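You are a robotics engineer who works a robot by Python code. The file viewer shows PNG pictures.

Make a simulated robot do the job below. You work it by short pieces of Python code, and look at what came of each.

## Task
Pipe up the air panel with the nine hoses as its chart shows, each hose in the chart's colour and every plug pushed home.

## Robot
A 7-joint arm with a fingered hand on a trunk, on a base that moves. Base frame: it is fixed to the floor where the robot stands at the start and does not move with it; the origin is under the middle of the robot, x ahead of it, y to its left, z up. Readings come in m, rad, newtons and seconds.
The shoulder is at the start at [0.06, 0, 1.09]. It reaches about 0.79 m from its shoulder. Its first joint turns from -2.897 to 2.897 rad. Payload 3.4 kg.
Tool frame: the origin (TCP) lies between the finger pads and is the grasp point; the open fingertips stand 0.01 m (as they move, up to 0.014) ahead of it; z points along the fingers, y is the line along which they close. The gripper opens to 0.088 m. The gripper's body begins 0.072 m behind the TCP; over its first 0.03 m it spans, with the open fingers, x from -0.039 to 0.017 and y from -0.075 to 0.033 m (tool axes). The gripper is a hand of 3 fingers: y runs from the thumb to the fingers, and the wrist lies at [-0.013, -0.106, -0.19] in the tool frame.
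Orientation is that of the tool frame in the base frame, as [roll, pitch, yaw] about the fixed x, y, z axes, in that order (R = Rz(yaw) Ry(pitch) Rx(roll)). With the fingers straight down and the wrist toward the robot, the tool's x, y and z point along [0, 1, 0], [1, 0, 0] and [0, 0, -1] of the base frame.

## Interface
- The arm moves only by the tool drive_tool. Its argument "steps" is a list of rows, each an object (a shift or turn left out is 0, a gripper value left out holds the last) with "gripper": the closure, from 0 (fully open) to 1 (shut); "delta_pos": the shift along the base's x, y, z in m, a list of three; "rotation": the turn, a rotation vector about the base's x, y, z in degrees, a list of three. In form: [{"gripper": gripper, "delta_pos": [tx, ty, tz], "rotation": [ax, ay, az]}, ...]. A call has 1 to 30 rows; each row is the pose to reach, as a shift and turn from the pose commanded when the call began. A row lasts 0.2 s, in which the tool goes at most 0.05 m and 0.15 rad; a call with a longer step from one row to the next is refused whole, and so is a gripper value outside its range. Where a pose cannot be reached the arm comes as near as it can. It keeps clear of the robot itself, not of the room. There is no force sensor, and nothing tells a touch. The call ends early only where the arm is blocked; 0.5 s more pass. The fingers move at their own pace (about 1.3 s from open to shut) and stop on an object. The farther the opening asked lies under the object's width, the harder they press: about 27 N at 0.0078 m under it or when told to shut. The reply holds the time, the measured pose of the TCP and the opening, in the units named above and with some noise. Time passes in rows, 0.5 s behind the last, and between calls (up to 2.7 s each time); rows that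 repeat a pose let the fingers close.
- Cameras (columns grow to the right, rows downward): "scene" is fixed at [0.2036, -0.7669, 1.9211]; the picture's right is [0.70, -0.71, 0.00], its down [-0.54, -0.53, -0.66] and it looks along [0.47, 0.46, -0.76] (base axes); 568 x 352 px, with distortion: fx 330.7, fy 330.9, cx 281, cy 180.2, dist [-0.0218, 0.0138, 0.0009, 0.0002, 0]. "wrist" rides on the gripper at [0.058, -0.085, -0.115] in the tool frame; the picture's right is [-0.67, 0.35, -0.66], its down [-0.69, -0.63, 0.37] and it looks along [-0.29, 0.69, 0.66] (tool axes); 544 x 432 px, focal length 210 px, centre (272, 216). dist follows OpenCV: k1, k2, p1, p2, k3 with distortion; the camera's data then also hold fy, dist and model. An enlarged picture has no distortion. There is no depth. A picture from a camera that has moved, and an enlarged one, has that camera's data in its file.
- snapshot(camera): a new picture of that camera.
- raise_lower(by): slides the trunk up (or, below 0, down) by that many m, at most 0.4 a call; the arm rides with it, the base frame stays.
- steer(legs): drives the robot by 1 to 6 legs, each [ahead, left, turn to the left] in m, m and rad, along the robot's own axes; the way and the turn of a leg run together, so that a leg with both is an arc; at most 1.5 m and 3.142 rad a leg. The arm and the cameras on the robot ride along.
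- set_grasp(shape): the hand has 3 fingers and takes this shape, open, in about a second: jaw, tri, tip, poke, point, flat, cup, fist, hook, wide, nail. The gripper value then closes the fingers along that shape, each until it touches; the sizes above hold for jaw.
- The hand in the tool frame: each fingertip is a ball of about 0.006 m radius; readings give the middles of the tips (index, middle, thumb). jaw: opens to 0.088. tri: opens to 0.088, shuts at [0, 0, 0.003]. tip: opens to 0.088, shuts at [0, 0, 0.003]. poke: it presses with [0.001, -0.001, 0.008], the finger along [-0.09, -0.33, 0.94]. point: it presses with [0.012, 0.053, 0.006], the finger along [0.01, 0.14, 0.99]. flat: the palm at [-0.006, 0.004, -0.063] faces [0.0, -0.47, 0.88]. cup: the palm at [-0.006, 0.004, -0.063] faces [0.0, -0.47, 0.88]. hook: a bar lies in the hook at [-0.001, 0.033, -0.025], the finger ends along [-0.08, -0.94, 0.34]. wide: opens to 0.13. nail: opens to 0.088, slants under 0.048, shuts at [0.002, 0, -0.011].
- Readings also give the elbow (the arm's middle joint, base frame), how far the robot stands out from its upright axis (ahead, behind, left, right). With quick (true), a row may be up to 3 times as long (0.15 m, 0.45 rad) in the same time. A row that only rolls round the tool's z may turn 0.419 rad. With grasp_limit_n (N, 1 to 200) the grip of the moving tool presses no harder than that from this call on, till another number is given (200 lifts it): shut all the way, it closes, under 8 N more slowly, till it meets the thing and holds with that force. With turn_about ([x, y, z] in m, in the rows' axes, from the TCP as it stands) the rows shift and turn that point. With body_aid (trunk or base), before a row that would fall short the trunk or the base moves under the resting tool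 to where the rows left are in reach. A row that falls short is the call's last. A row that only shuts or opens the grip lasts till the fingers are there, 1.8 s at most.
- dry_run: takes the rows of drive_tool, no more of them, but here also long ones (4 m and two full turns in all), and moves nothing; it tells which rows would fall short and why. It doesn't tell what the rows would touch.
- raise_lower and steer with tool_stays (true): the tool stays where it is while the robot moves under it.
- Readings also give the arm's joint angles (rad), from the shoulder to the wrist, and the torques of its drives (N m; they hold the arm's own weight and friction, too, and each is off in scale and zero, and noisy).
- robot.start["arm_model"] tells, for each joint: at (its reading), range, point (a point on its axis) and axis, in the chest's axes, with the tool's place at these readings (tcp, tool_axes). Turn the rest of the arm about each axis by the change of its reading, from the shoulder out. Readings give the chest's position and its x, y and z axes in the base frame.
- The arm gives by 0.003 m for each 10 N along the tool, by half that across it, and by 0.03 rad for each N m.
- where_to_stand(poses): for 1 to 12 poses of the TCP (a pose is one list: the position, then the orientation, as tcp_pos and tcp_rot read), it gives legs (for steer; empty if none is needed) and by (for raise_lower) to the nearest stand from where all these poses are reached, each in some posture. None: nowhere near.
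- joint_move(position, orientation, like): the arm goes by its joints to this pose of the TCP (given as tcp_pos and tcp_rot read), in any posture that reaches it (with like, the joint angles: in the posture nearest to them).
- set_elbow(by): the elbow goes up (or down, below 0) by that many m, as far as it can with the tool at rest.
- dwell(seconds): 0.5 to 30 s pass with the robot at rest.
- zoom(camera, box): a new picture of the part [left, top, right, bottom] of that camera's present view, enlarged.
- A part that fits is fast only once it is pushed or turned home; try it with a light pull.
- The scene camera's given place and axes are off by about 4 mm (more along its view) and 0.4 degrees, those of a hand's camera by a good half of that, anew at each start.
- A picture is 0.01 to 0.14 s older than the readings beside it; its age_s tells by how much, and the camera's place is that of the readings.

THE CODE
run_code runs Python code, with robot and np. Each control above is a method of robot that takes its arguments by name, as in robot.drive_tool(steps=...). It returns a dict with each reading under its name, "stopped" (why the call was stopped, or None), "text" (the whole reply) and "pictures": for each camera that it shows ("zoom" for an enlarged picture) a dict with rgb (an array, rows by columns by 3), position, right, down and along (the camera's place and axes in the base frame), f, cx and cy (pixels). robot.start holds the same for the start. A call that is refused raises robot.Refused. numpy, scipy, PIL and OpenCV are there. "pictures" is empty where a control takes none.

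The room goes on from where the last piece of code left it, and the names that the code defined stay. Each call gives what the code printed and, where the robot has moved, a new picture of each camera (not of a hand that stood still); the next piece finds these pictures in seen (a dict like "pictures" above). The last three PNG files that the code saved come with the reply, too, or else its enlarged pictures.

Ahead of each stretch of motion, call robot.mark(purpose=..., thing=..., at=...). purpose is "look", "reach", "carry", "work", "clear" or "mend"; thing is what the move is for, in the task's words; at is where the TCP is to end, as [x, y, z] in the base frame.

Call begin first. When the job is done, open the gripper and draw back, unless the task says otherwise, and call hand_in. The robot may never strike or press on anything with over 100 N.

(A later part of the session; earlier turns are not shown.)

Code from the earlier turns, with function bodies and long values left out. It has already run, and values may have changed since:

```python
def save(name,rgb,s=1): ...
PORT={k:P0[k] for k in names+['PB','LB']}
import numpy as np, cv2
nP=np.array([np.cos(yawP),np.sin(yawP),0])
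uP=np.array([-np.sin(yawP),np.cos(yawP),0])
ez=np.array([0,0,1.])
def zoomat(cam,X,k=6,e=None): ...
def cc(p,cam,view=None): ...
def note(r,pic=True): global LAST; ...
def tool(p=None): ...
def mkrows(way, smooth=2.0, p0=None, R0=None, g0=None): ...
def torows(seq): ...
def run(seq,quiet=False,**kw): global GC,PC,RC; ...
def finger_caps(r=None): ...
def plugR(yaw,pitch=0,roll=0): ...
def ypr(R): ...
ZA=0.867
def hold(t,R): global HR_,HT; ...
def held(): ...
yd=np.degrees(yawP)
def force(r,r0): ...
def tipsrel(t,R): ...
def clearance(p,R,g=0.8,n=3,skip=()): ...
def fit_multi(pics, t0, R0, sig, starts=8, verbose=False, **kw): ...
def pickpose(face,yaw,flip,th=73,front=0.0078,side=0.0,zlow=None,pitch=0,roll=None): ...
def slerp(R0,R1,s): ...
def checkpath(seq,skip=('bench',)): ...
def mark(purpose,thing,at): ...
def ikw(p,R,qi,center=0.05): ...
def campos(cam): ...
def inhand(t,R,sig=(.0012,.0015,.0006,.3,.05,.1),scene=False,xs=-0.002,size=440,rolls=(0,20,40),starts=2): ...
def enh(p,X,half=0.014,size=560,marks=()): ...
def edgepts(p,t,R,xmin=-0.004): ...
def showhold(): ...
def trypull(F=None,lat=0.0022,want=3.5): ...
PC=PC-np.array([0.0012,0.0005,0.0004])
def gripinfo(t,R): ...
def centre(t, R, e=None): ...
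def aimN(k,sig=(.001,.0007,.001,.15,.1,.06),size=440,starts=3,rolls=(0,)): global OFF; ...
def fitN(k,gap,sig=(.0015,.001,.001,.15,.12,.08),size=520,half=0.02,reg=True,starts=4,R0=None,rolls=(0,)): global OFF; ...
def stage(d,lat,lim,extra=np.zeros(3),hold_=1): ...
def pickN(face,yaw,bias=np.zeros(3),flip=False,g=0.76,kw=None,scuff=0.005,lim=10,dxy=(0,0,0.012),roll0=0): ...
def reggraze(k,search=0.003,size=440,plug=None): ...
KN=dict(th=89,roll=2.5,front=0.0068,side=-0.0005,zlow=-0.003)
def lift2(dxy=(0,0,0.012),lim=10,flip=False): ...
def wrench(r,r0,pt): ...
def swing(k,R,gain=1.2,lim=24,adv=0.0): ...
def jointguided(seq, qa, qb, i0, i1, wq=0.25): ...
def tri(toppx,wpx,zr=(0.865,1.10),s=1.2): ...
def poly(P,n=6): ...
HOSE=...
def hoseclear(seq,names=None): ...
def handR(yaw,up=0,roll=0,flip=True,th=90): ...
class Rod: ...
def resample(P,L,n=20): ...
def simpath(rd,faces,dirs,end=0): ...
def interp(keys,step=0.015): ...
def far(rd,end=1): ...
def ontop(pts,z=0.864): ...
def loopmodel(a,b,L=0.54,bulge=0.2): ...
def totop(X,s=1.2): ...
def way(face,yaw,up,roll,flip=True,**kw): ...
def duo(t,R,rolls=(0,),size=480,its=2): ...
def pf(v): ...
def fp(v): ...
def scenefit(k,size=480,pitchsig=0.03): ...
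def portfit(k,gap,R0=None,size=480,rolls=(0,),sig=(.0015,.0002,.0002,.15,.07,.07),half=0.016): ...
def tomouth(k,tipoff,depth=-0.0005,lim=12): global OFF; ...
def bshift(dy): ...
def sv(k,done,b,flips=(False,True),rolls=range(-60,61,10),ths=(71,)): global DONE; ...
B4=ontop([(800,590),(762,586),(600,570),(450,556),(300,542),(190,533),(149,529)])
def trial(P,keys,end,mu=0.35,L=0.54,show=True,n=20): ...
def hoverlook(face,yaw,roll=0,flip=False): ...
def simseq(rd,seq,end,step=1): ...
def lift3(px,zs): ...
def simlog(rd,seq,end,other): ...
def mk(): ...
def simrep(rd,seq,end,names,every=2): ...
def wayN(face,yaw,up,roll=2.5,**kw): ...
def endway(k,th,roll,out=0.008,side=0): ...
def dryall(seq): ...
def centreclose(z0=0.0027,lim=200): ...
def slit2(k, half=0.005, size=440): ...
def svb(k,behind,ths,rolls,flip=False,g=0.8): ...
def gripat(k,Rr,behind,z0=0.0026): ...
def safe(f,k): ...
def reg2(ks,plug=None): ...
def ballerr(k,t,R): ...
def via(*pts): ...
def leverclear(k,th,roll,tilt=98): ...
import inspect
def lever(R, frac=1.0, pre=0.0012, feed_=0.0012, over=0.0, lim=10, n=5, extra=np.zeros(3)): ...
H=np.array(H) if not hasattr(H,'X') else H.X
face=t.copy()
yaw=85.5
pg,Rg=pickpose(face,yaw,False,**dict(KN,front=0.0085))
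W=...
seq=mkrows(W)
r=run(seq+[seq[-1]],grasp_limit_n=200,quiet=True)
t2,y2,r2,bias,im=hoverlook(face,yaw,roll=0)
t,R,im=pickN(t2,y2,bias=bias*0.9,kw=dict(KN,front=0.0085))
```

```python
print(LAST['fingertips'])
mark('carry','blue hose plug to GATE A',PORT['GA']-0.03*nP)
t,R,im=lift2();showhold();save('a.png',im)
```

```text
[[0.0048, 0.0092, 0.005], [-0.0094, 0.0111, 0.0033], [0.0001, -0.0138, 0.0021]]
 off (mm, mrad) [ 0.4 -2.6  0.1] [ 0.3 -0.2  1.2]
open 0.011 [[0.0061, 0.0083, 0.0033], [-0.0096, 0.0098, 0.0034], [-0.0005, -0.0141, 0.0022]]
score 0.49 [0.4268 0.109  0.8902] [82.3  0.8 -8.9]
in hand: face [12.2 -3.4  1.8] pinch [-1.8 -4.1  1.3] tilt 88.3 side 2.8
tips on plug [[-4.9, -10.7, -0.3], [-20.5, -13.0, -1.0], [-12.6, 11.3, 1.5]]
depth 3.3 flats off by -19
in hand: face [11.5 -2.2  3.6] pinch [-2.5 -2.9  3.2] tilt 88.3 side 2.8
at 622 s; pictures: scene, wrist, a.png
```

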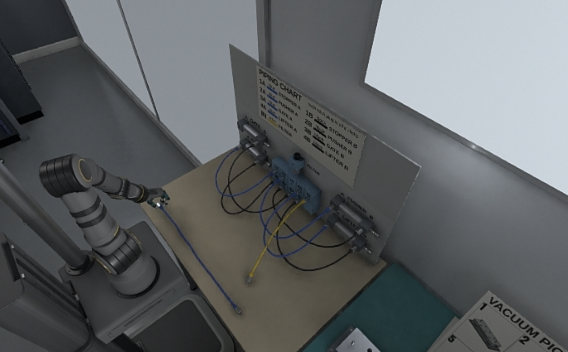

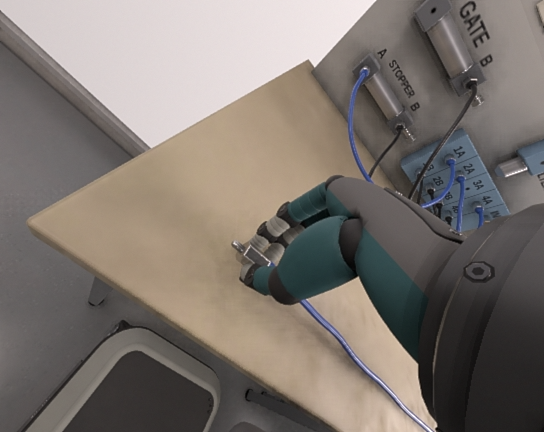

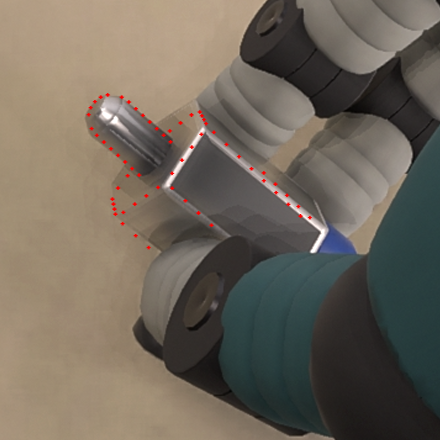

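```python
t,R=held()
P0=[t]+[np.array(b) for b in B4[::-1][1:]]
def planGA(mid):
    return mid+endway('GA',70,60)
cands={'a':[wayN((0.445,0.135,0.895),72,0,3,v=0.015,w=0.07),wayN((0.50,0.165,0.93),50,5,10,v=0.028,w=0.09),wayN((0.59,0.165,1.0),25,10,25,v=0.032,w=0.1),wayN((0.69,0.125,1.055),5,15,45,v=0.032,w=0.1)],
'b':[wayN((0.445,0.125,0.895),72,0,3,v=0.015,w=0.07),wayN((0.49,0.135,0.945),50,5,10,v=0.028,w=0.09),wayN((0.58,0.125,1.02),25,10,25,v=0.032,w=0.1),wayN((0.69,0.10,1.065),5,15,45,v=0.032,w=0.1)]}
SEQ={}
for n,c in cands.items():
    seq=mkrows(planGA(c));SEQ[n]=seq;print(n,len(seq),dryall(seq),hoseclear(seq));checkpath(seq)
    rd=Rod(resample(P0,0.545,20)[0],0.545,0.14,0.6,0.35);simrep(rd,seq,0,['B2','K1','K3'],every=3);print(rd.X.round(3).tolist())
```

```text
at home [('finger-GA', 2.9), ('finger-Gbarrel', 4.8), ('thumb-GA', 7.3)] reach 0.553
a 26 every row is in reach (0.0386, 25, 'palm', 'K3')
26 rows; least clearance (25, ('finger-GA', 18.9)) every row is in reach
0 [0.429 0.113 0.889] ([0.378, -0.427, 0.867], -96) []
3 [0.445 0.133 0.895] ([0.381, -0.405, 0.867], -94) []
6 [0.478 0.153 0.916] ([0.383, -0.373, 0.867], -94) []
9 [0.522 0.165 0.947] ([0.384, -0.338, 0.867], -96) []
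12 [0.576 0.165 0.989] ([0.388, -0.301, 0.867], -101) []
15 [0.64  0.145 1.028] ([0.393, -0.272, 0.867], -108) []
18 [0.71  0.116 1.056] ([0.405, -0.238, 0.867], -117) []
21 [0.782 0.086 1.06 ] ([0.428, -0.197, 0.867], -125) ['B2 +0.117']
24 [0.815 0.08  1.051] ([0.437, -0.183, 0.867], -129) ['B2 +0.103']
25 [0.818 0.08  1.05 ] ([0.438, -0.182, 0.867], -129) ['B2 +0.102']
[[0.818, 0.08, 1.05], [0.79, 0.091, 1.046], [0.763, 0.098, 1.038], [0.738, 0.098, 1.024], [0.715, 0.093, 1.008], [0.694, 0.084, 0.99], [0.675, 0.073, 0.973], [0.656, 0.059, 0.956], [0.638, 0.044, 0.939], [0.62, 0.027, 0.924], [0.602, 0.009, 0.911], [0.584, -0.01, 0.899], [0.566, -0.029, 0.889], [0.548, -0.05, 0.881], [0.53, -0.071, 0.875], [0.512, -0.093, 0.871], [0.493, -0.115, 0.868], [0.475, -0.137, 0.867], [0.457, -0.159, 0.867], [0.438, -0.182, 0.867]]
at home [('finger-GA', 2.9), ('finger-Gbarrel', 4.8), ('thumb-GA', 7.3)] reach 0.553
b 26 every row is in reach (0.0386, 25, 'palm', 'K3')
26 rows; least clearance (25, ('finger-GA', 18.9)) every row is in reach
0 [0.429 0.112 0.889] ([0.378, -0.427, 0.867], -96) []
3 [0.444 0.124 0.896] ([0.38, -0.415, 0.867], -95) []
6 [0.472 0.131 0.925] ([0.381, -0.394, 0.867], -93) []
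9 [0.512 0.133 0.963] ([0.383, -0.368, 0.867], -95) []
12 [0.566 0.127 1.008] ([0.385, -0.335, 0.867], -100) []
15 [0.635 0.113 1.043] ([0.391, -0.3, 0.867], -108) []
18 [0.71  0.097 1.064] ([0.408, -0.255, 0.867], -117) []
21 [0.782 0.084 1.061] ([0.435, -0.205, 0.867], -124) ['B2 +0.118']
24 [0.815 0.08  1.051] ([0.445, -0.191, 0.867], -127) ['B2 +0.103']
25 [0.818 0.08  1.05 ] ([0.446, -0.19, 0.867], -128) ['B2 +0.102']
[[0.818, 0.08, 1.05], [0.79, 0.091, 1.046], [0.763, 0.098, 1.038], [0.738, 0.097, 1.024], [0.715, 0.092, 1.008], [0.694, 0.083, 0.99], [0.675, 0.071, 0.972], [0.657, 0.058, 0.955], [0.639, 0.042, 0.939], [0.622, 0.025, 0.924], [0.605, 0.006, 0.911], [0.587, -0.013, 0.899], [0.57, -0.033, 0.889], [0.552, -0.055, 0.881], [0.535, -0.076, 0.875], [0.517, -0.098, 0.871], [0.499, -0.121, 0.868], [0.482, -0.143, 0.867], [0.464, -0.166, 0.867], [0.446, -0.19, 0.867]]
at 622 s; pictures: scene, wrist
```

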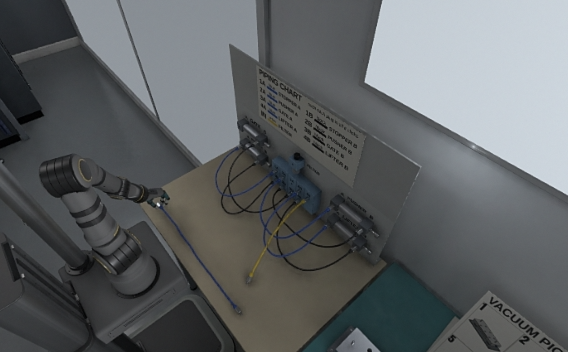

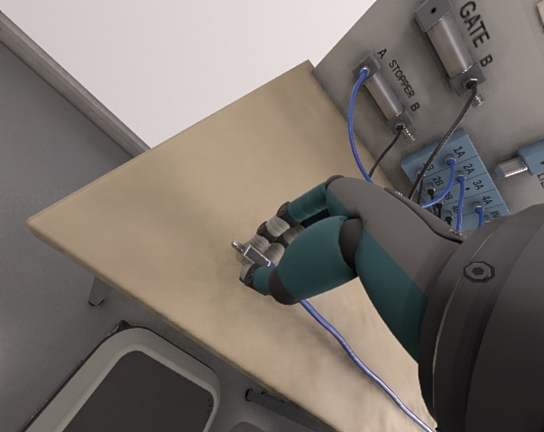

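```python
cands={'c':[wayN((0.437,0.14,0.895),80,0,3,v=0.016,w=0.07),wayN((0.475,0.205,0.925),64,3,7,v=0.03,w=0.09),wayN((0.55,0.245,0.985),38,8,20,v=0.034,w=0.1),wayN((0.64,0.215,1.04),12,13,38,v=0.034,w=0.1),wayN((0.72,0.14,1.06),-3,17,54,v=0.032,w=0.1)],
'd':[wayN((0.435,0.14,0.895),82,0,3,v=0.016,w=0.07),wayN((0.46,0.22,0.925),68,3,7,v=0.03,w=0.09),wayN((0.53,0.285,0.985),42,8,20,v=0.034,w=0.1),wayN((0.63,0.25,1.04),12,13,38,v=0.034,w=0.1),wayN((0.72,0.15,1.06),-3,17,54,v=0.032,w=0.1)]}
for n,c in cands.items():
    seq=mkrows(planGA(c));SEQ[n]=seq;print(n,len(seq),dryall(seq),hoseclear(seq));checkpath(seq)
    rd=Rod(resample(P0,0.545,20)[0],0.545,0.14,0.6,0.35);simrep(rd,seq,0,['B2','K1','K3'],every=5)
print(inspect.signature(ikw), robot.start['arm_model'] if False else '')
print([ (j['range']) for j in robot.start['arm_model']['joints']] if 'joints' in robot.start['arm_model'] else robot.start['arm_model'].keys())
```

```text
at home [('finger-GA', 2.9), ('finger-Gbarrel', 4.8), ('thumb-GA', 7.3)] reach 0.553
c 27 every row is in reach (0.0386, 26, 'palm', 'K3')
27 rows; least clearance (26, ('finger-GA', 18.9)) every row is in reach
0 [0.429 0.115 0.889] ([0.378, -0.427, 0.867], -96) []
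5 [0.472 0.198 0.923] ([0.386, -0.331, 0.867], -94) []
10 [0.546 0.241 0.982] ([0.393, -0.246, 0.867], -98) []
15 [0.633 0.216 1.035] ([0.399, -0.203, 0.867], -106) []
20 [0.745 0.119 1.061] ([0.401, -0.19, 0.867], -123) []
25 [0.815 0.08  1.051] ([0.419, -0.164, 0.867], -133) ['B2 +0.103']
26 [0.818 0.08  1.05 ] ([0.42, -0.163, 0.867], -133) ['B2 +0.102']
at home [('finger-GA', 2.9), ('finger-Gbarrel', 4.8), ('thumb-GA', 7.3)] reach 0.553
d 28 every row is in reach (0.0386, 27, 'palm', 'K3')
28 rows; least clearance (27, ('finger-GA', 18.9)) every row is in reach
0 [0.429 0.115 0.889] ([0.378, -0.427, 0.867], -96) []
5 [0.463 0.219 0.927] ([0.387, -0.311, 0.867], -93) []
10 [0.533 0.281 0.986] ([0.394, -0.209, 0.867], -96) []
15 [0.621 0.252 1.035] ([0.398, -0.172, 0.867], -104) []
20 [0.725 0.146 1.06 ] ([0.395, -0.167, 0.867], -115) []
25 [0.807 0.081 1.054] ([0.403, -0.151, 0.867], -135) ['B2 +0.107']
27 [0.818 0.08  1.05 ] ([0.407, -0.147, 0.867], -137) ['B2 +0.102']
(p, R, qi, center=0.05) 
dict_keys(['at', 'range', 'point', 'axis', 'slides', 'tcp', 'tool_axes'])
at 622 s; pictures: scene, wrist
```

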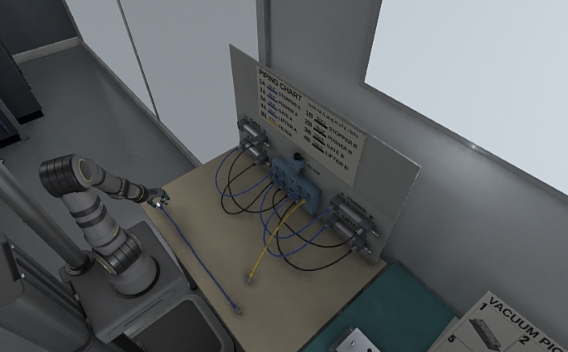

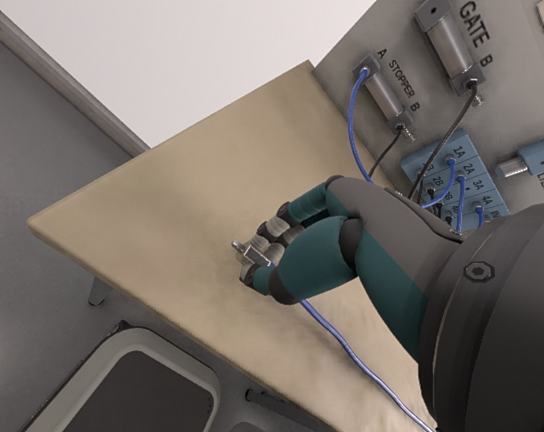

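```python
print(robot.start['arm_model']['range'])
qi=np.array([-0.93,0.55,-0.94,2.16,0.46,1.34,2.96])
for yw in (-106,-115,-125,-135):
    pg_,Rg_=pickpose(np.array([0.445,-0.185,ZA]),yw,False,**dict(KN,front=0.0085))
    try: o=ikw(pg_,Rg_,qi);print(yw,[np.round(x,2) for x in o] if isinstance(o,tuple) else np.round(o,2))
    except Exception as ex: print(ex)
    sq=mkrows([dict(p=np.array([0.5,-0.05,0.98]),R=slerp(RC,pickpose(np.array([0.445,-0.185,ZA]),-10,False,**KN)[1],1.0),v=0.045,w=0.14),dict(p=pg_+0.04*ez,R=Rg_,v=0.045,w=0.14),dict(p=pg_,v=0.02)])
    print(robot.dry_run(steps=torows([sq[i] for i in np.unique(np.linspace(0,len(sq)-1,min(30,len(sq))).round().astype(int))]))['text'][:700])
```

```text
[[-2.86234, 2.86234], [-1.46608, 2.05949], [-2.56563, 2.56563], [0.03491, 2.56563], [-2.86234, 2.86234], [-2.00713, 2.00713], [-3.00197, 3.00197]]
-106 [array([-0.97,  0.96, -1.19,  2.15,  0.77,  1.44,  2.55]), np.float64(0.0)]
would fall short: row 24 (row 24: joint 4 at its end (1 is at the shoulder); short by 0.01 m and 4.555 rad; another posture of the arm reaches the last pose; with body_aid the robot looks for a place from which the rows are in reach)
fingertips at the last pose, as now bent (base frame): [[0.438, -0.177, 0.865], [0.441, -0.162, 0.864], [0.46, -0.177, 0.867]]
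-115 [array([-0.91,  0.96, -1.18,  2.14,  0.82,  1.47,  2.64]), np.float64(0.0)]
would fall short: row 24 (row 24: joint 4 at its end (1 is at the shoulder); short by 0.01 m and 4.451 rad; another posture of the arm reaches the last pose; with body_aid the robot looks for a place from which the rows are in reach)
fingertips at the last pose, as now bent (base frame): [[0.44, -0.176, 0.865], [0.445, -0.161, 0.864], [0.462, -0.179, 0.867]]
-125 [array([-0.85,  0.95, -1.18,  2.14,  0.87,  1.49,  2.74]), np.float64(0.0)]
would fall short: row 24 (row 24: joint 4 at its end (1 is at the shoulder); short by 0.008 m and 4.363 rad; another posture of the arm reaches the last pose; with body_aid the robot looks for a place from which the rows are in reach)
fingertips at the last pose, as now bent (base frame): [[0.442, -0.175, 0.865], [0.449, -0.161, 0.864], [0.463, -0.182, 0.867]]
-135 [array([-0.8 ,  0.93, -1.17,  2.15,  0.93,  1.51,  2.85]), np.float64(0.0)]
would fall short: row 23 (row 23: joint 4 at its end (1 is at the shoulder); short by 0.014 m and 4.224 rad; another posture of the arm reaches the last pose; with body_aid the robot looks for a place from which the rows are in reach)
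fingertips at the last pose, as now bent (base frame): [[0.444, -0.174, 0.865], [0.453, -0.162, 0.864], [0.463, -0.185, 0.867]]
at 622 s; pictures: scene, wrist
```

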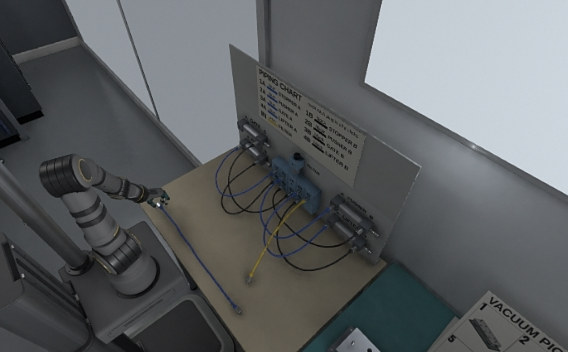

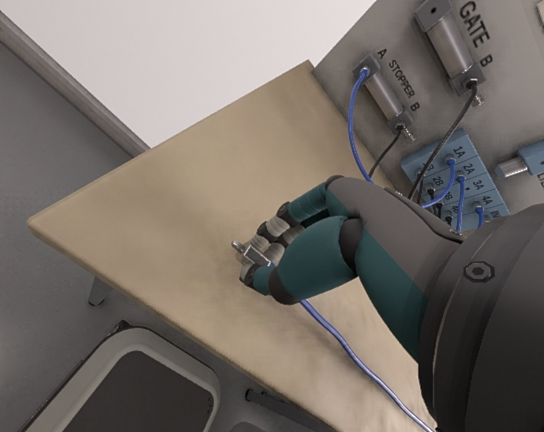

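```python
seq=SEQ['a'];mark('carry','blue hose plug to GATE A',seq[-1][0])
r=run(seq[:5],grasp_limit_n=18,quiet=True);print(r['stopped'],r['opening'],r['fingertips'])
t,R=held();t,R,im=inhand(t,R,rolls=(0,-12,12,24),size=440);t,s=centre(t,R,np.zeros(3));hold(t,R);showhold();tipsrel(t,R);gripinfo(t,R);save('a.png',im[:,:440])
```

```text
off (mm, mrad) [-0.5 -1.   0.2] [-0.2 -2.7  1.6]
None 0.007 [[0.003, 0.0077, 0.0036], [-0.0079, 0.0091, 0.0024], [0.0001, -0.0118, 0.0021]]
score 0.58 [0.4542 0.139  0.9013] [ 68.5  -1.7 -15.6]
in hand: face [11.9 -1.5  3.2] pinch [-2.1 -1.5  3.4] tilt 90.6 side 0.1
in hand: face [11.9 -1.6  3.1] pinch [-2.1 -1.6  3.2] tilt 90.6 side 0.1
tips on plug [[-8.9, -9.2, -1.0], [-19.8, -10.7, 0.2], [-11.8, 10.1, 1.8]]
depth 3.2 flats off by -11
at 624 s; pictures: scene, wrist, a.png
```

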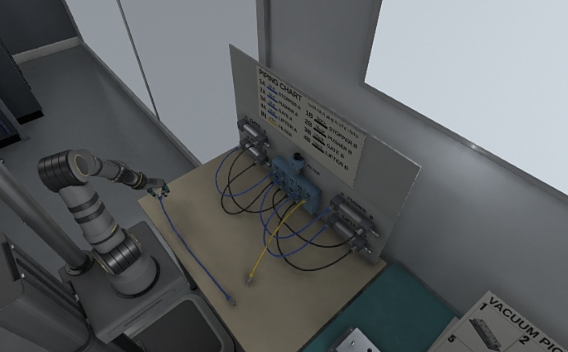

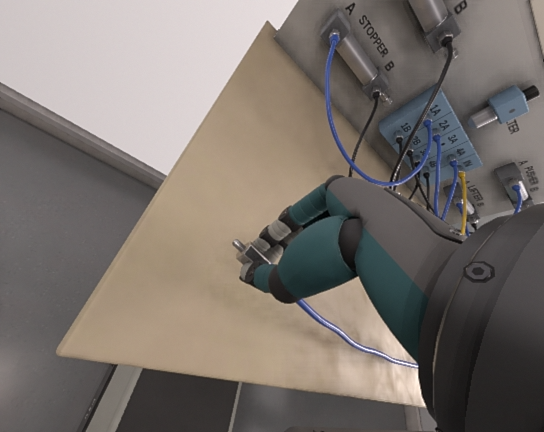

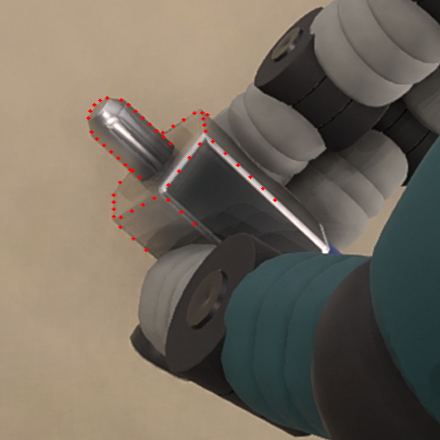

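```python
c=[wayN((0.50,0.165,0.93),50,5,10,v=0.026,w=0.09),wayN((0.59,0.165,1.0),25,10,25,v=0.032,w=0.1),wayN((0.69,0.125,1.055),5,15,45,v=0.032,w=0.1)]
seq=mkrows(c+endway('GA',70,61,out=0.006));print(len(seq),hoseclear(seq));ok=checkpath(seq)
if ok:
    r=run(seq+[seq[-1]],grasp_limit_n=18,quiet=True);print(r['stopped'],r['opening'],r['fingertips']);REF=LAST
    t,R,im=aimN('GA');save('a.png',im);print(ballerr('GA',t,R)*1e3, fp(np.array(LAST['tcp_pos'])-PC)*1e3)
```

```text
at home [('finger-GA', 2.9), ('finger-Gbarrel', 5.2), ('thumb-GA', 7.8)] reach 0.552
22 (0.0385, 21, 'palm', 'K3')
22 rows; least clearance (21, ('finger-GA', 17.0)) every row is in reach
 off (mm, mrad) [-0.6 -1.6 -0.6] [ 0.9 -1.3 -1. ]
None 0.0075 [[0.0053, 0.0078, 0.0034], [-0.0079, 0.0091, 0.0024], [0.0001, -0.0118, 0.0021]]
reg [('GA', 0.8)] res 0.0 hand shift (in,left,up) [-0.2  0.7  0.3]
score 0.62 roll 41 slide -0.1
in hand: face [13.  -2.1  2.8] pinch [-0.9 -1.5  2.4] tilt 88.4 side -2.3
tip to GA: in -5.7 left -1.7 up 1.1 | axis left -14.9 up 10.9 deg
tips on plug [[-8.1, -3.7, -8.9], [-21.4, -4.6, -9.3], [-12.6, 4.5, 9.2]]
depth 2.4 flats off by -9
[-8.1002 -1.018   0.631 ] [ 0.8248 -1.5792 -0.2341]
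at 630 s; pictures: scene, wrist, a.png
```

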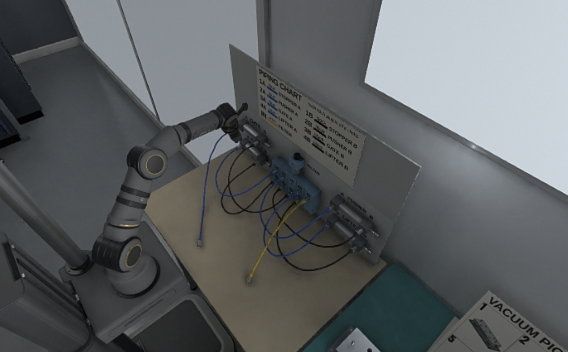

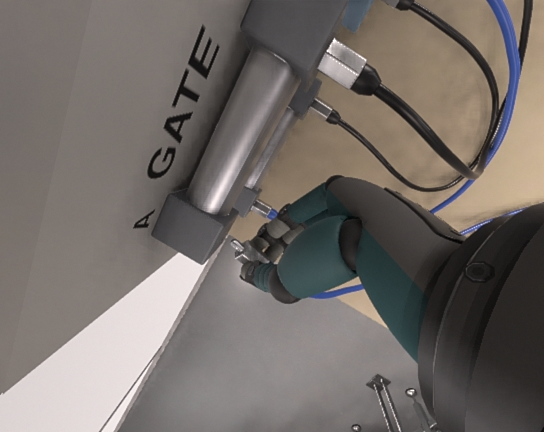

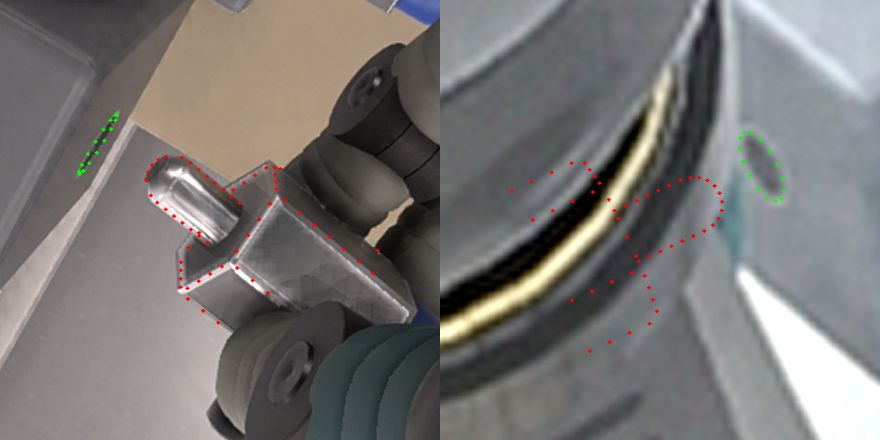

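```python
def regplug(k,gap=0.0003,rolls=(0,15,30,45),size=440):
    X=PORT[k]-gap*nP;cp=campos('wrist');L=np.linalg.norm(X-cp);pw=cc(zoomat('wrist',X-0.010*nP,min(5,max(1.5,L/0.03))),'wrist');R=plugR(yd,0,0);t=X.copy()
    for it in range(2):
        t,R,sc=fit_multi([pw],t,R,np.array((.001,.001,.001,.3,.01,.01))*(1 if it==0 else 0.4),starts=3 if it==0 else 1,caps=finger_caps(),xmin=[-1],N=240,mask=lambda P:P[:,0]<0.0001,rolls=np.radians(rolls if it==0 else (0,)),piv=-0.010)
    c=t-0.01*R[:,0];c0=X-0.01*nP;d=(c-cp)/np.linalg.norm(c-cp);e=c0-c;e-=d*(e@d);print(k,'score %.2f'%sc,'shift',(fp(e)*1e3).round(1),'dir',fp(d).round(2),ypr(R))
    return e,d,L,enh(pw,X-0.01*nP,0.022,size,marks=[(edgepts(pw,t,R,-0.021),(255,0,0))])
def reg3(ports,plugs,plug=None):
    A=[];b=[];ims=[]
    for k in ports+plugs:
        if k in ports: e,im=reggraze(k,size=440,plug=plug);d=PORT[k]-campos('wrist');L=np.linalg.norm(d);d/=L;w=1/(0.0002+0.002*L)
        else: e,d,L,im=regplug(k);w=1/(0.0004+0.002*L)
        Pm=np.eye(3)-np.outer(d,d);A.append(Pm*w);b.append(Pm@e*w);ims.append(im)
    A.append(np.eye(3)/0.0015);b.append(np.zeros(3));e=np.linalg.lstsq(np.vstack(A),np.concatenate(b),rcond=None)[0];print('hand shift',(fp(e)*1e3).round(1));return e,ims
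t0,R0_=held();d=PORT['GA']-campos('wrist');print(fp(d/np.linalg.norm(d)))
e,ims=reg3(['GA'],['GB'],plug=(t0,R0_));save('a.png',np.hstack(ims+[slit2('GB')]));print(ballerr('GA',t0+e,R0_)*1e3)
```

```text
[ 0.0986  0.4808 -0.8713]
GA rim 0.44 shift [-0.3  0.7  0.3]
GB score 0.71 shift [-0.6  0.8 -0.3] dir [ 0.04 -0.36 -0.93] [-5.6 -0.3 12.6]
hand shift [-0.4  0.8  0. ]
[-8.3051 -0.836   0.3132]
at 630 s; pictures: a.png
```

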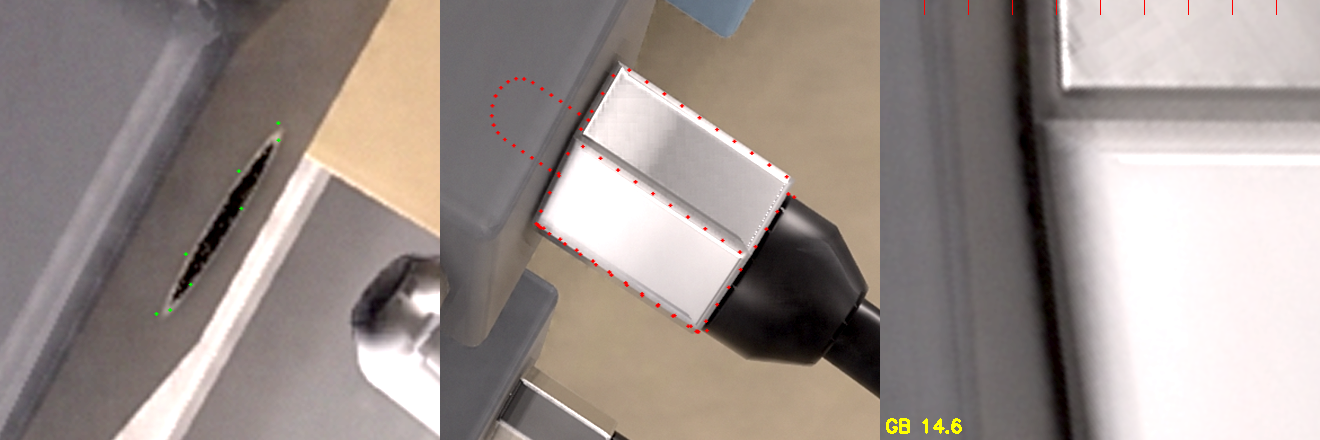

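```python
err=ballerr('GA',t0+e,R0_);OFF=e
mark('work','blue hose plug into GATE A',PC+0.02*nP)
lat=-pf(np.array([0,err[1],err[2]]));dd=-err[0]-0.0037;p0=PC.copy()
r=run([(p0+lat+f*dd*nP,RC,1.0) for f in (0.55,1,1)],grasp_limit_n=12,quiet=True);print('force',force(r,REF),r['fingertips'],fp(np.array(LAST['tcp_pos'])-PC)*1e3)
t,R,im=aimN('GA');t0,R0_=held()
e,ims=reg3(['GA'],['GB'],plug=(t0,R0_));save('a.png',np.hstack([im[:,:440]]+ims));print(ballerr('GA',t0+e,R0_)*1e3)
```

```text
off (mm, mrad) [ 0.1 -1.7 -0.7] [ 0.2 -0.2 -2.9]
force [ 0.6  0.1 -0.4] [[0.0067, 0.0094, 0.0046], [-0.0089, 0.0084, 0.003], [0.0011, -0.012, 0.0022]] [-0.3174 -0.704  -0.6209]
reg [] res 0.0 hand shift (in,left,up) [0. 0. 0.]
score 0.62 roll 43 slide 0.1
in hand: face [13.  -1.4  2.9] pinch [-1.  -1.3  3. ] tilt 90.5 side -0.4
tip to GA: in -0.5 left -2.1 up -0.4 | axis left -17.9 up 10.1 deg
tips on plug [[-6.3, -3.5, -10.3], [-21.9, -4.5, -8.5], [-11.8, 4.2, 9.9]]
depth 3.0 flats off by -11
GA rim 0.38 shift [-0.5  1.4  0.7]
GB score 0.70 shift [-0.8  1.1 -0.4] dir [-0.   -0.37 -0.93] [-5.5 -0.4 11.6]
hand shift [-0.6  1.4  0.5]
[-3.3847 -0.0064 -0.3128]
at 632 s; pictures: scene, wrist, a.png
```

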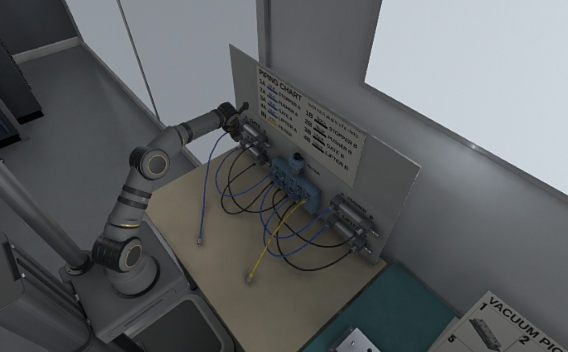

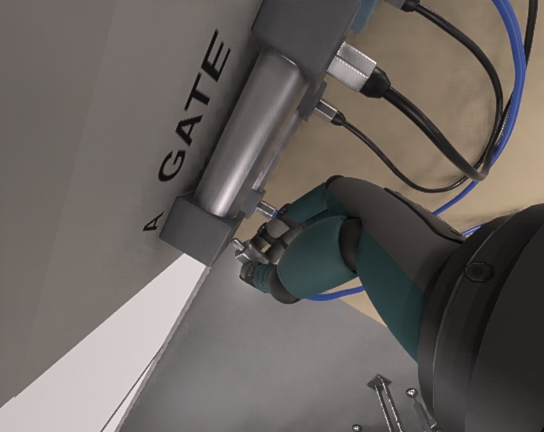

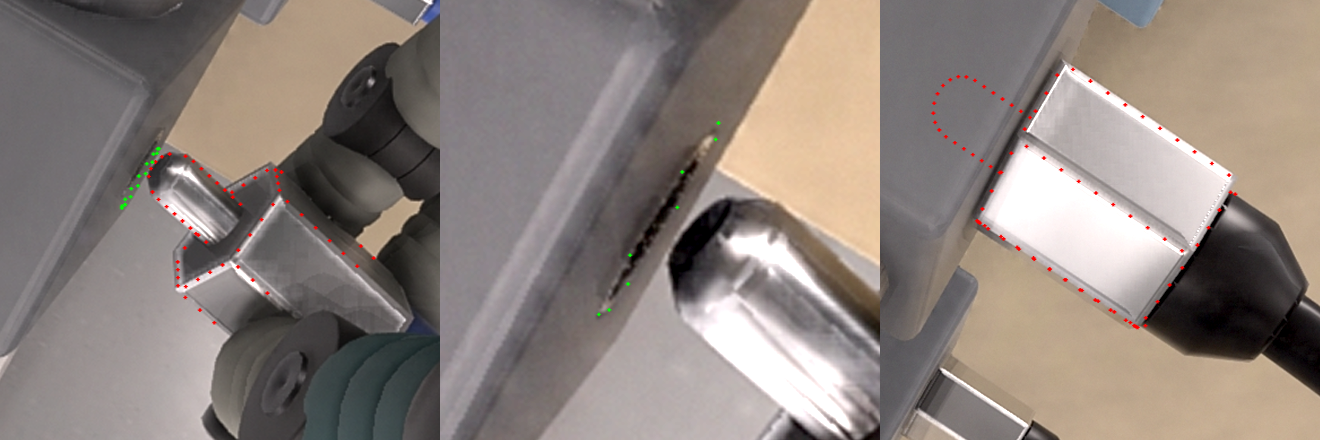

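```python
OFF=e;p0=PC.copy()
r=run([(p0+0.0003*ez+d*nP,RC,1.0) for d in (0.0014,0.0028,0.004,0.004)],grasp_limit_n=12,quiet=True);print('force',force(r,REF),r['fingertips'],fp(np.array(r['tcp_pos'])-PC)*1e3)
tt,RR=held()
t,R,im=fitN('GA',0.0075,R0=RR,sig=(.0015,.001,.001,.1,.08,.06));save('a.png',np.hstack([im,cv2.resize(slit2('GA',half=0.008),(520,520))]));print(ballerr('GA',t,R)*1e3)
```

```text
off (mm, mrad) [-1.1 -1.6  0.1] [ 0.9  0.4 -1.8]
force [ 2.7 -0.6  1.2] [[0.0054, 0.0092, 0.0043], [-0.0101, 0.0085, 0.003], [0.0003, -0.012, 0.0018]] [-0.3974 -0.7593  0.0791]
reg [] res 0.0 hand shift (in,left,up) [0. 0. 0.]
score 0.63 gap 7.4 roll 41 tip to GA: in 1.8 left -2.6 up 1.9 | axis left -19.0 up 13.4 deg
in hand: face [12.8 -1.9  2.3] pinch [-1.2 -1.3  3.1] tilt 93.3 side -2.7
tips on plug [[-8.0, -3.5, -10.3], [-23.3, -4.8, -8.0], [-11.9, 3.8, 10.0]]
depth 3.0 flats off by -8
[-0.5093 -1.7666  1.3472]
at 633 s; pictures: scene, wrist, a.png
```

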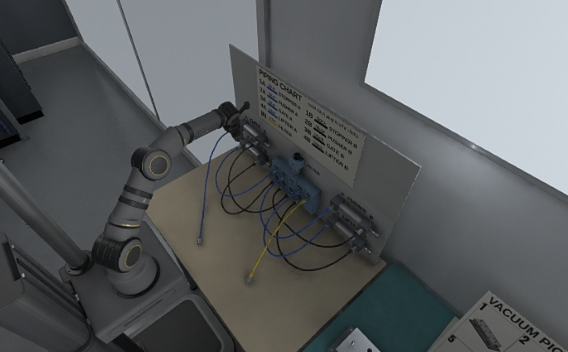

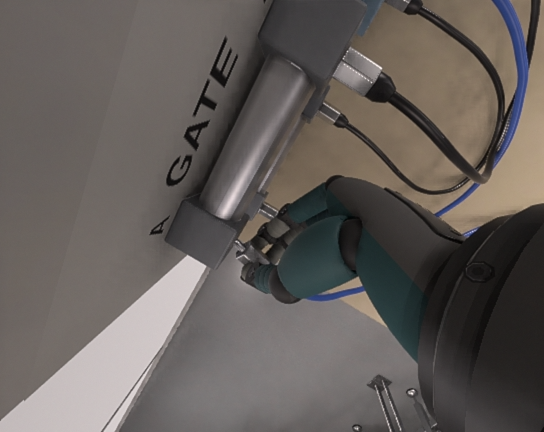

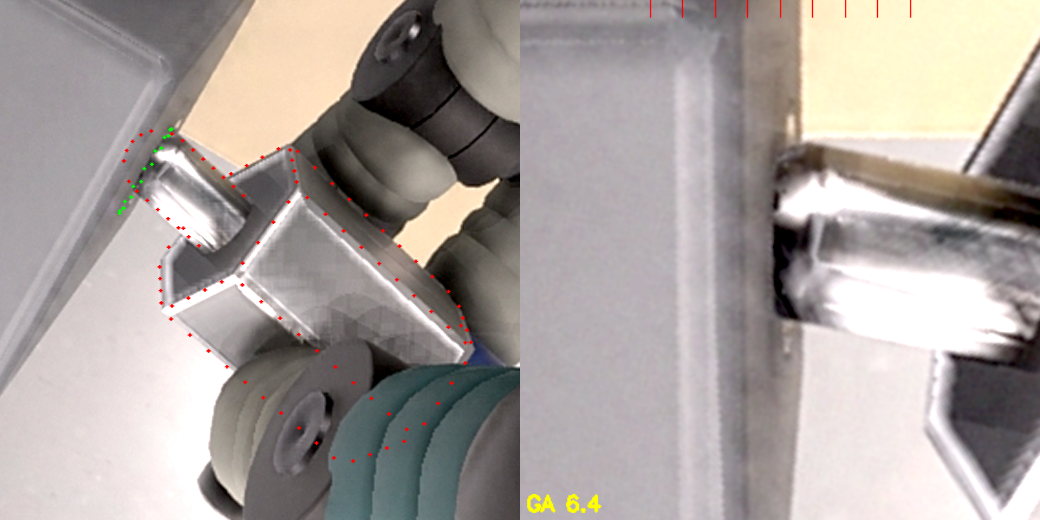

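```python
r=lever(R,frac=0.75,pre=0.0008,feed_=0.0014,lim=10)
t,R,im=fitN('GA',0.007,R0=plugR(yd-9,-6,41));save('a.png',np.hstack([im,cv2.resize(slit2('GA',half=0.008),(520,520))]));print(clearance(PC,RC,0.87,4))
```

```text
hand moves [ 0.7 -4.8  3.4]
 off (mm, mrad) [-0.4  0.8 -1.5] [-0.3  3.   1.8]
force [ 5.  -1.8  3.1] [[0.0054, 0.0092, 0.0043], [-0.0106, 0.0102, 0.002], [-0.0006, -0.0121, 0.002]]
reg [] res 0.0 hand shift (in,left,up) [0. 0. 0.]
score 0.63 gap 7.0 roll 34 tip to GA: in 2.8 left -0.6 up 0.3 | axis left -9.9 up 6.3 deg
in hand: face [10.9 -1.2  5.3] pinch [-2.9 -1.   3.3] tilt 81.9 side -0.9
tips on plug [[-5.8, -5.1, -9.0], [-22.0, -5.5, -9.6], [-11.7, 3.8, 10.5]]
depth 3.7 flats off by -3
[('finger-GA', 7.9), ('finger-Gbarrel', 10.8), ('thumb-GA', 13.3), ('thumb-Gbarrel', 16.8)]
at 635 s; pictures: scene, wrist, a.png
```

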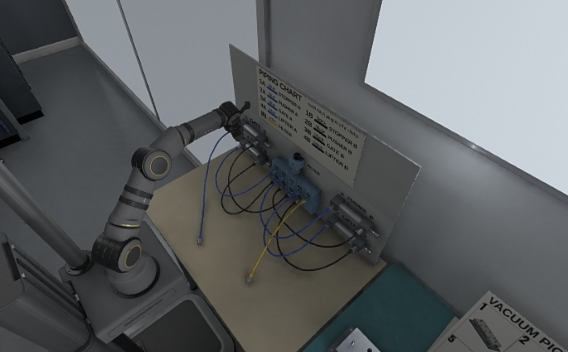

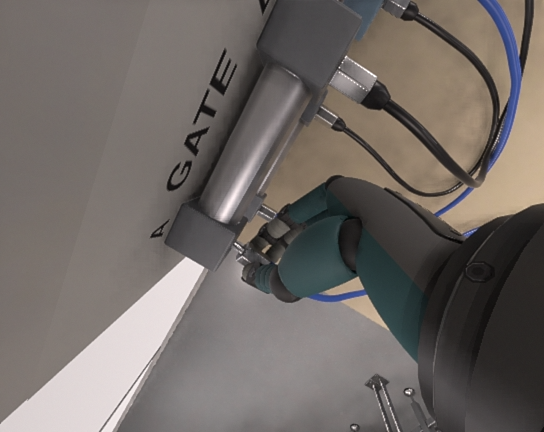

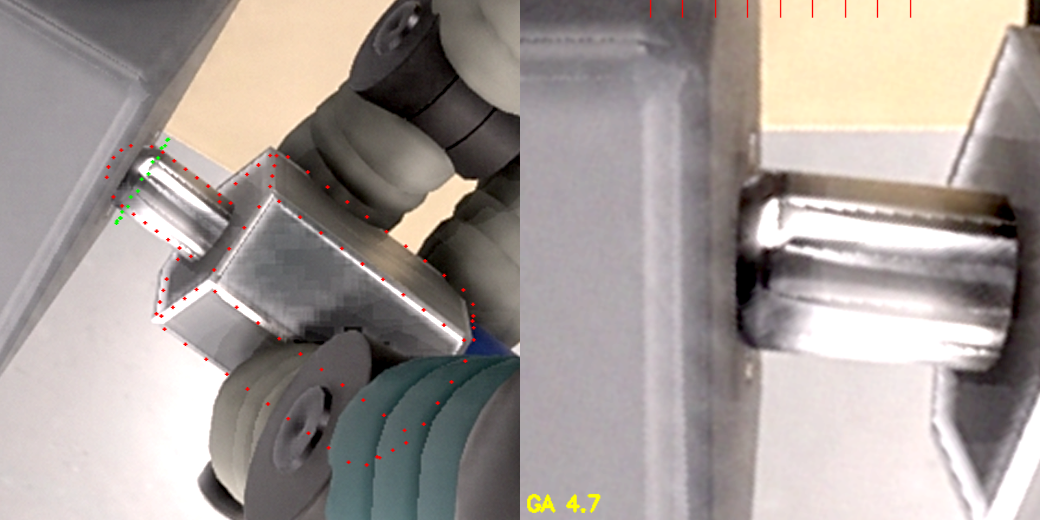

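```python
r=lever(R,frac=0.9,pre=0,feed_=0.0016,lim=8,extra=-0.0005*ez)
t,R,im=fitN('GA',0.007,R0=plugR(yd-3,-2,34));save('a.png',np.hstack([im,cv2.resize(slit2('GA',half=0.008),(520,520))]));print(clearance(PC,RC,0.87,4))
```

```text
hand moves [ 1.2 -2.8  1.3]
 off (mm, mrad) [-1.2 -0.2 -1.6] [-0.3  1.5  2.4]
force [ 3.9 -1.6  2.3] [[0.0054, 0.0092, 0.0043], [-0.009, 0.0101, 0.0019], [-0.0006, -0.0121, 0.002]]
reg [] res 0.0 hand shift (in,left,up) [0. 0. 0.]
score 0.71 gap 7.4 roll 36 tip to GA: in 2.6 left 0.2 up -2.0 | axis left 0.5 up -1.8 deg
in hand: face [ 8.8 -0.9  8.2] pinch [-4.3 -1.2  3.1] tilt 68.8 side 1.3
tips on plug [[-4.3, -7.1, -7.7], [-18.6, -5.1, -10.3], [-11.2, 3.2, 10.7]]
depth 4.8 flats off by -5
[('finger-GA', 7.3), ('finger-Gbarrel', 9.5), ('thumb-GA', 12.2), ('thumb-Gbarrel', 15.9)]
at 637 s; pictures: scene, wrist, a.png
```

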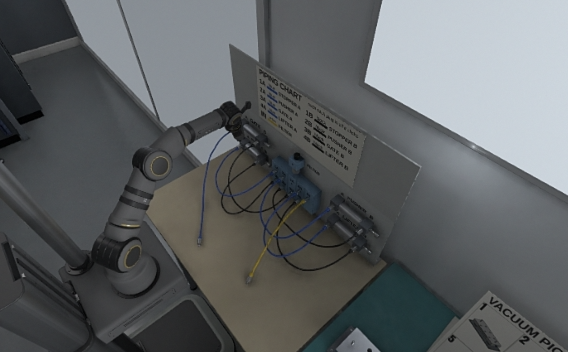

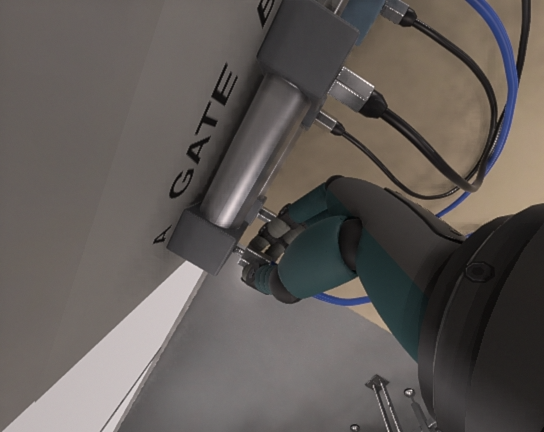

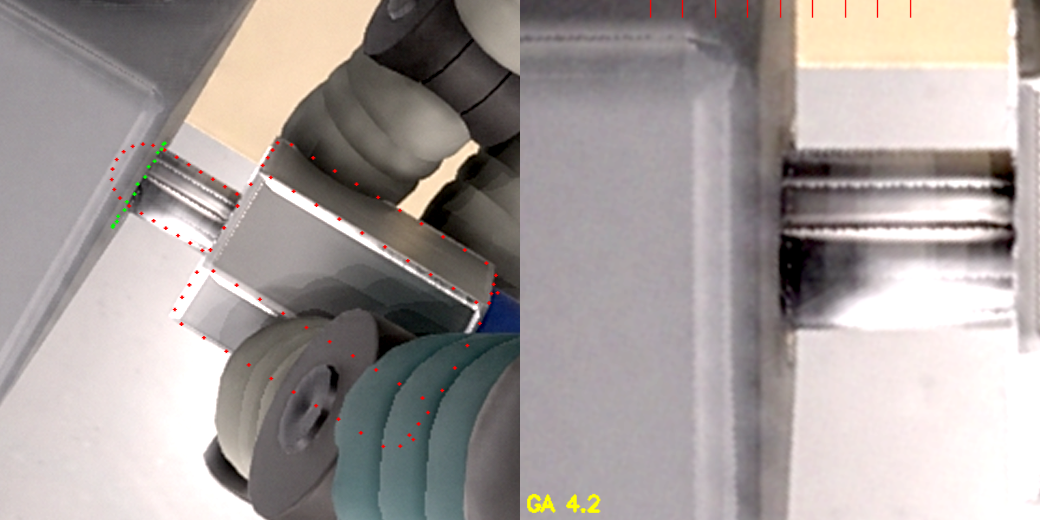

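```python
r=stage(0.0066,0.0006,24)
t,R,im=fitN('GA',0.004,R0=plugR(yd,0,35));save('a.png',np.hstack([im,cv2.resize(slit2('GA',half=0.008),(520,520))]));print(clearance(tool()[0],RC,0.87,4))
```

```text
off (mm, mrad) [-4.9 -0.2 -1.2] [0.4 7.9 3.7]
force [11.1  0.2  4.6] [[0.0055, 0.0089, 0.0033], [-0.0085, 0.0102, 0.0025], [-0.0025, -0.0115, 0.0012]]
reg [] res 0.0 hand shift (in,left,up) [0. 0. 0.]
score 0.64 gap 5.0 roll 36 tip to GA: in 5.0 left -0.2 up -0.0 | axis left 2.3 up 0.4 deg
in hand: face [ 8.7 -1.1  7.2] pinch [-4.4 -0.7  2.1] tilt 68.6 side -1.8
tips on plug [[-4.7, -7.0, -7.5], [-18.0, -3.6, -10.4], [-12.3, 3.9, 10.1]]
depth 3.8 flats off by -4
[('finger-GA', 5.8), ('finger-Gbarrel', 7.8), ('thumb-GA', 10.4), ('thumb-Gbarrel', 14.1)]
at 638 s; pictures: scene, wrist, a.png
```

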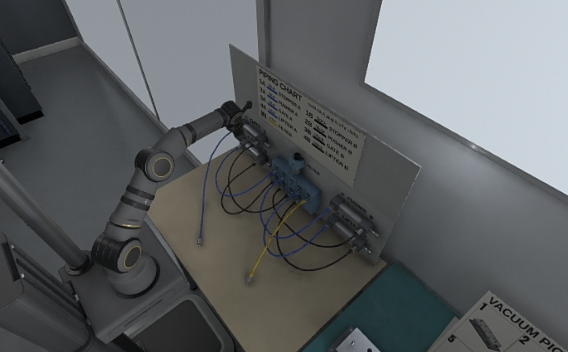

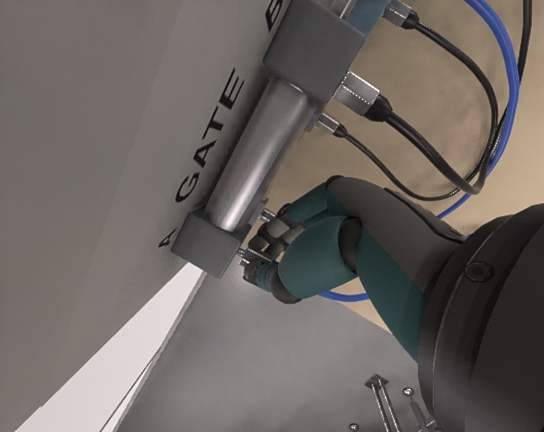

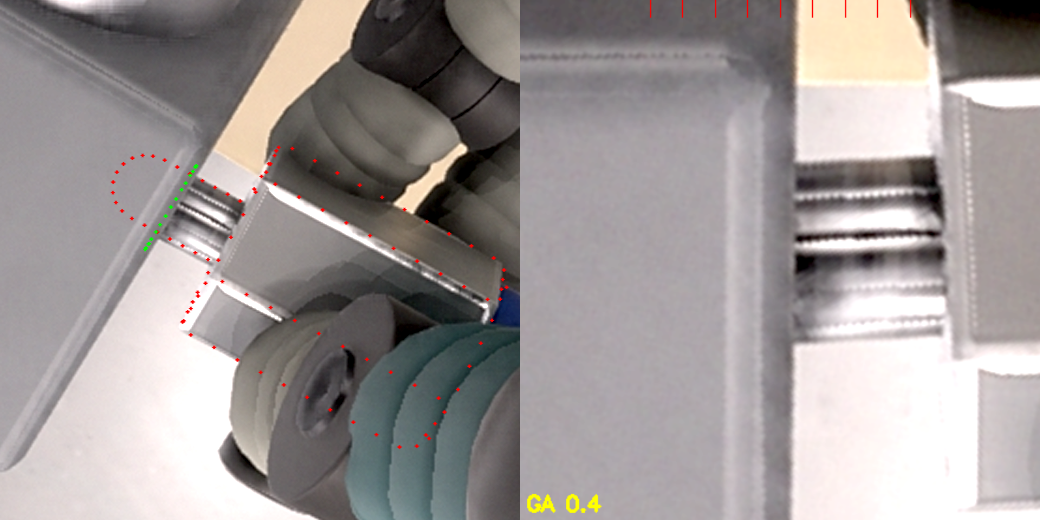

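```python
r=stage(0.0072,0.0,200,extra=-0.0006*ez)
t,R,im=fitN('GA',0.0015,R0=plugR(yd,0,35));save('a.png',np.hstack([im,cv2.resize(slit2('GA',half=0.008),(520,520))]));print(clearance(tool()[0],RC,0.87,4))
```

```text
off (mm, mrad) [-6.3 -0.2 -0.8] [1.1 8.2 6.3]
force [17.8  0.4  2.1] [[0.0042, 0.0087, 0.0043], [-0.0098, 0.0083, 0.0017], [-0.0004, -0.0107, 0.001]]
reg [] res 0.0 hand shift (in,left,up) [0. 0. 0.]
score 0.72 gap 0.3 roll 37 tip to GA: in 9.7 left -0.7 up -1.2 | axis left 0.3 up -2.0 deg
in hand: face [ 7.6 -0.7  7. ] pinch [-5.5 -1.   2.1] tilt 69.3 side 1.4
tips on plug [[-3.9, -5.8, -7.6], [-17.9, -3.6, -8.8], [-9.8, 2.3, 9.9]]
depth 4.2 flats off by -6
[('finger-GA', 0.8), ('finger-Gbarrel', 2.0), ('thumb-GA', 4.6), ('thumb-Gbarrel', 8.5)]
at 639 s; pictures: scene, wrist, a.png
```

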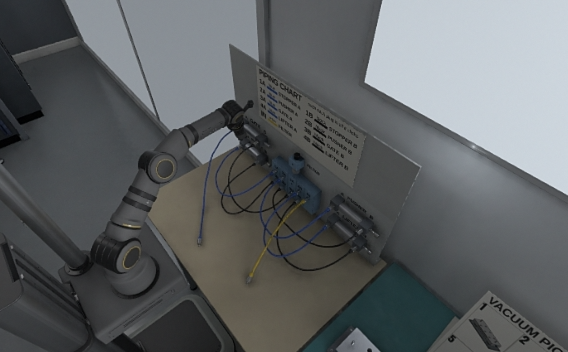

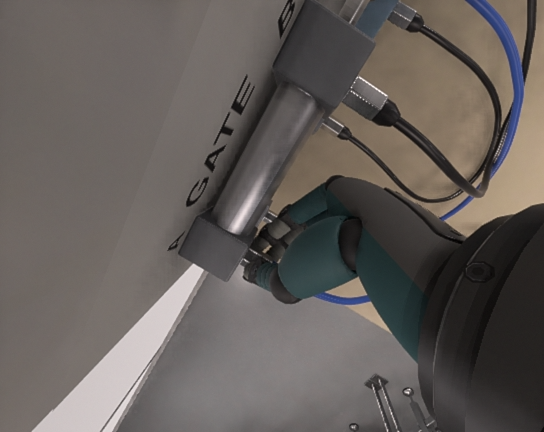

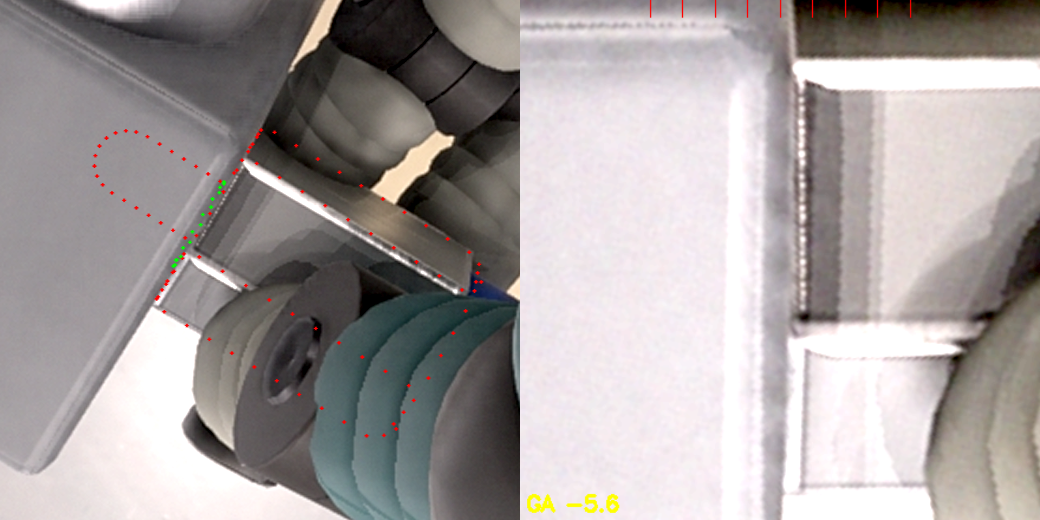

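```python
r=trypull(lat=0.0008,want=3.5)
t,R,im=fitN('GA',0.0003,R0=plugR(yd,0,36));save('a.png',np.hstack([im,cv2.resize(slit2('GA',half=0.005),(520,520))]))
```

```text
off (mm, mrad) [ 1.6 -1.3 -0.4] [-0.2 -1.6 -0.1]
pull [-1.7 -2.7 -1.1]
reg [] res 0.0 hand shift (in,left,up) [0. 0. 0.]
score 0.65 gap -0.3 roll 38 tip to GA: in 10.3 left -1.5 up -0.8 | axis left -0.2 up -0.5 deg
in hand: face [ 9.6 -1.   7.7] pinch [-3.5 -1.2  2.9] tilt 69.9 side 0.6
tips on plug [[-5.1, -6.3, -7.3], [-20.2, -3.7, -8.8], [-9.1, 2.6, 9.9]]
depth 4.2 flats off by -7
at 640 s; pictures: scene, wrist, a.png
```

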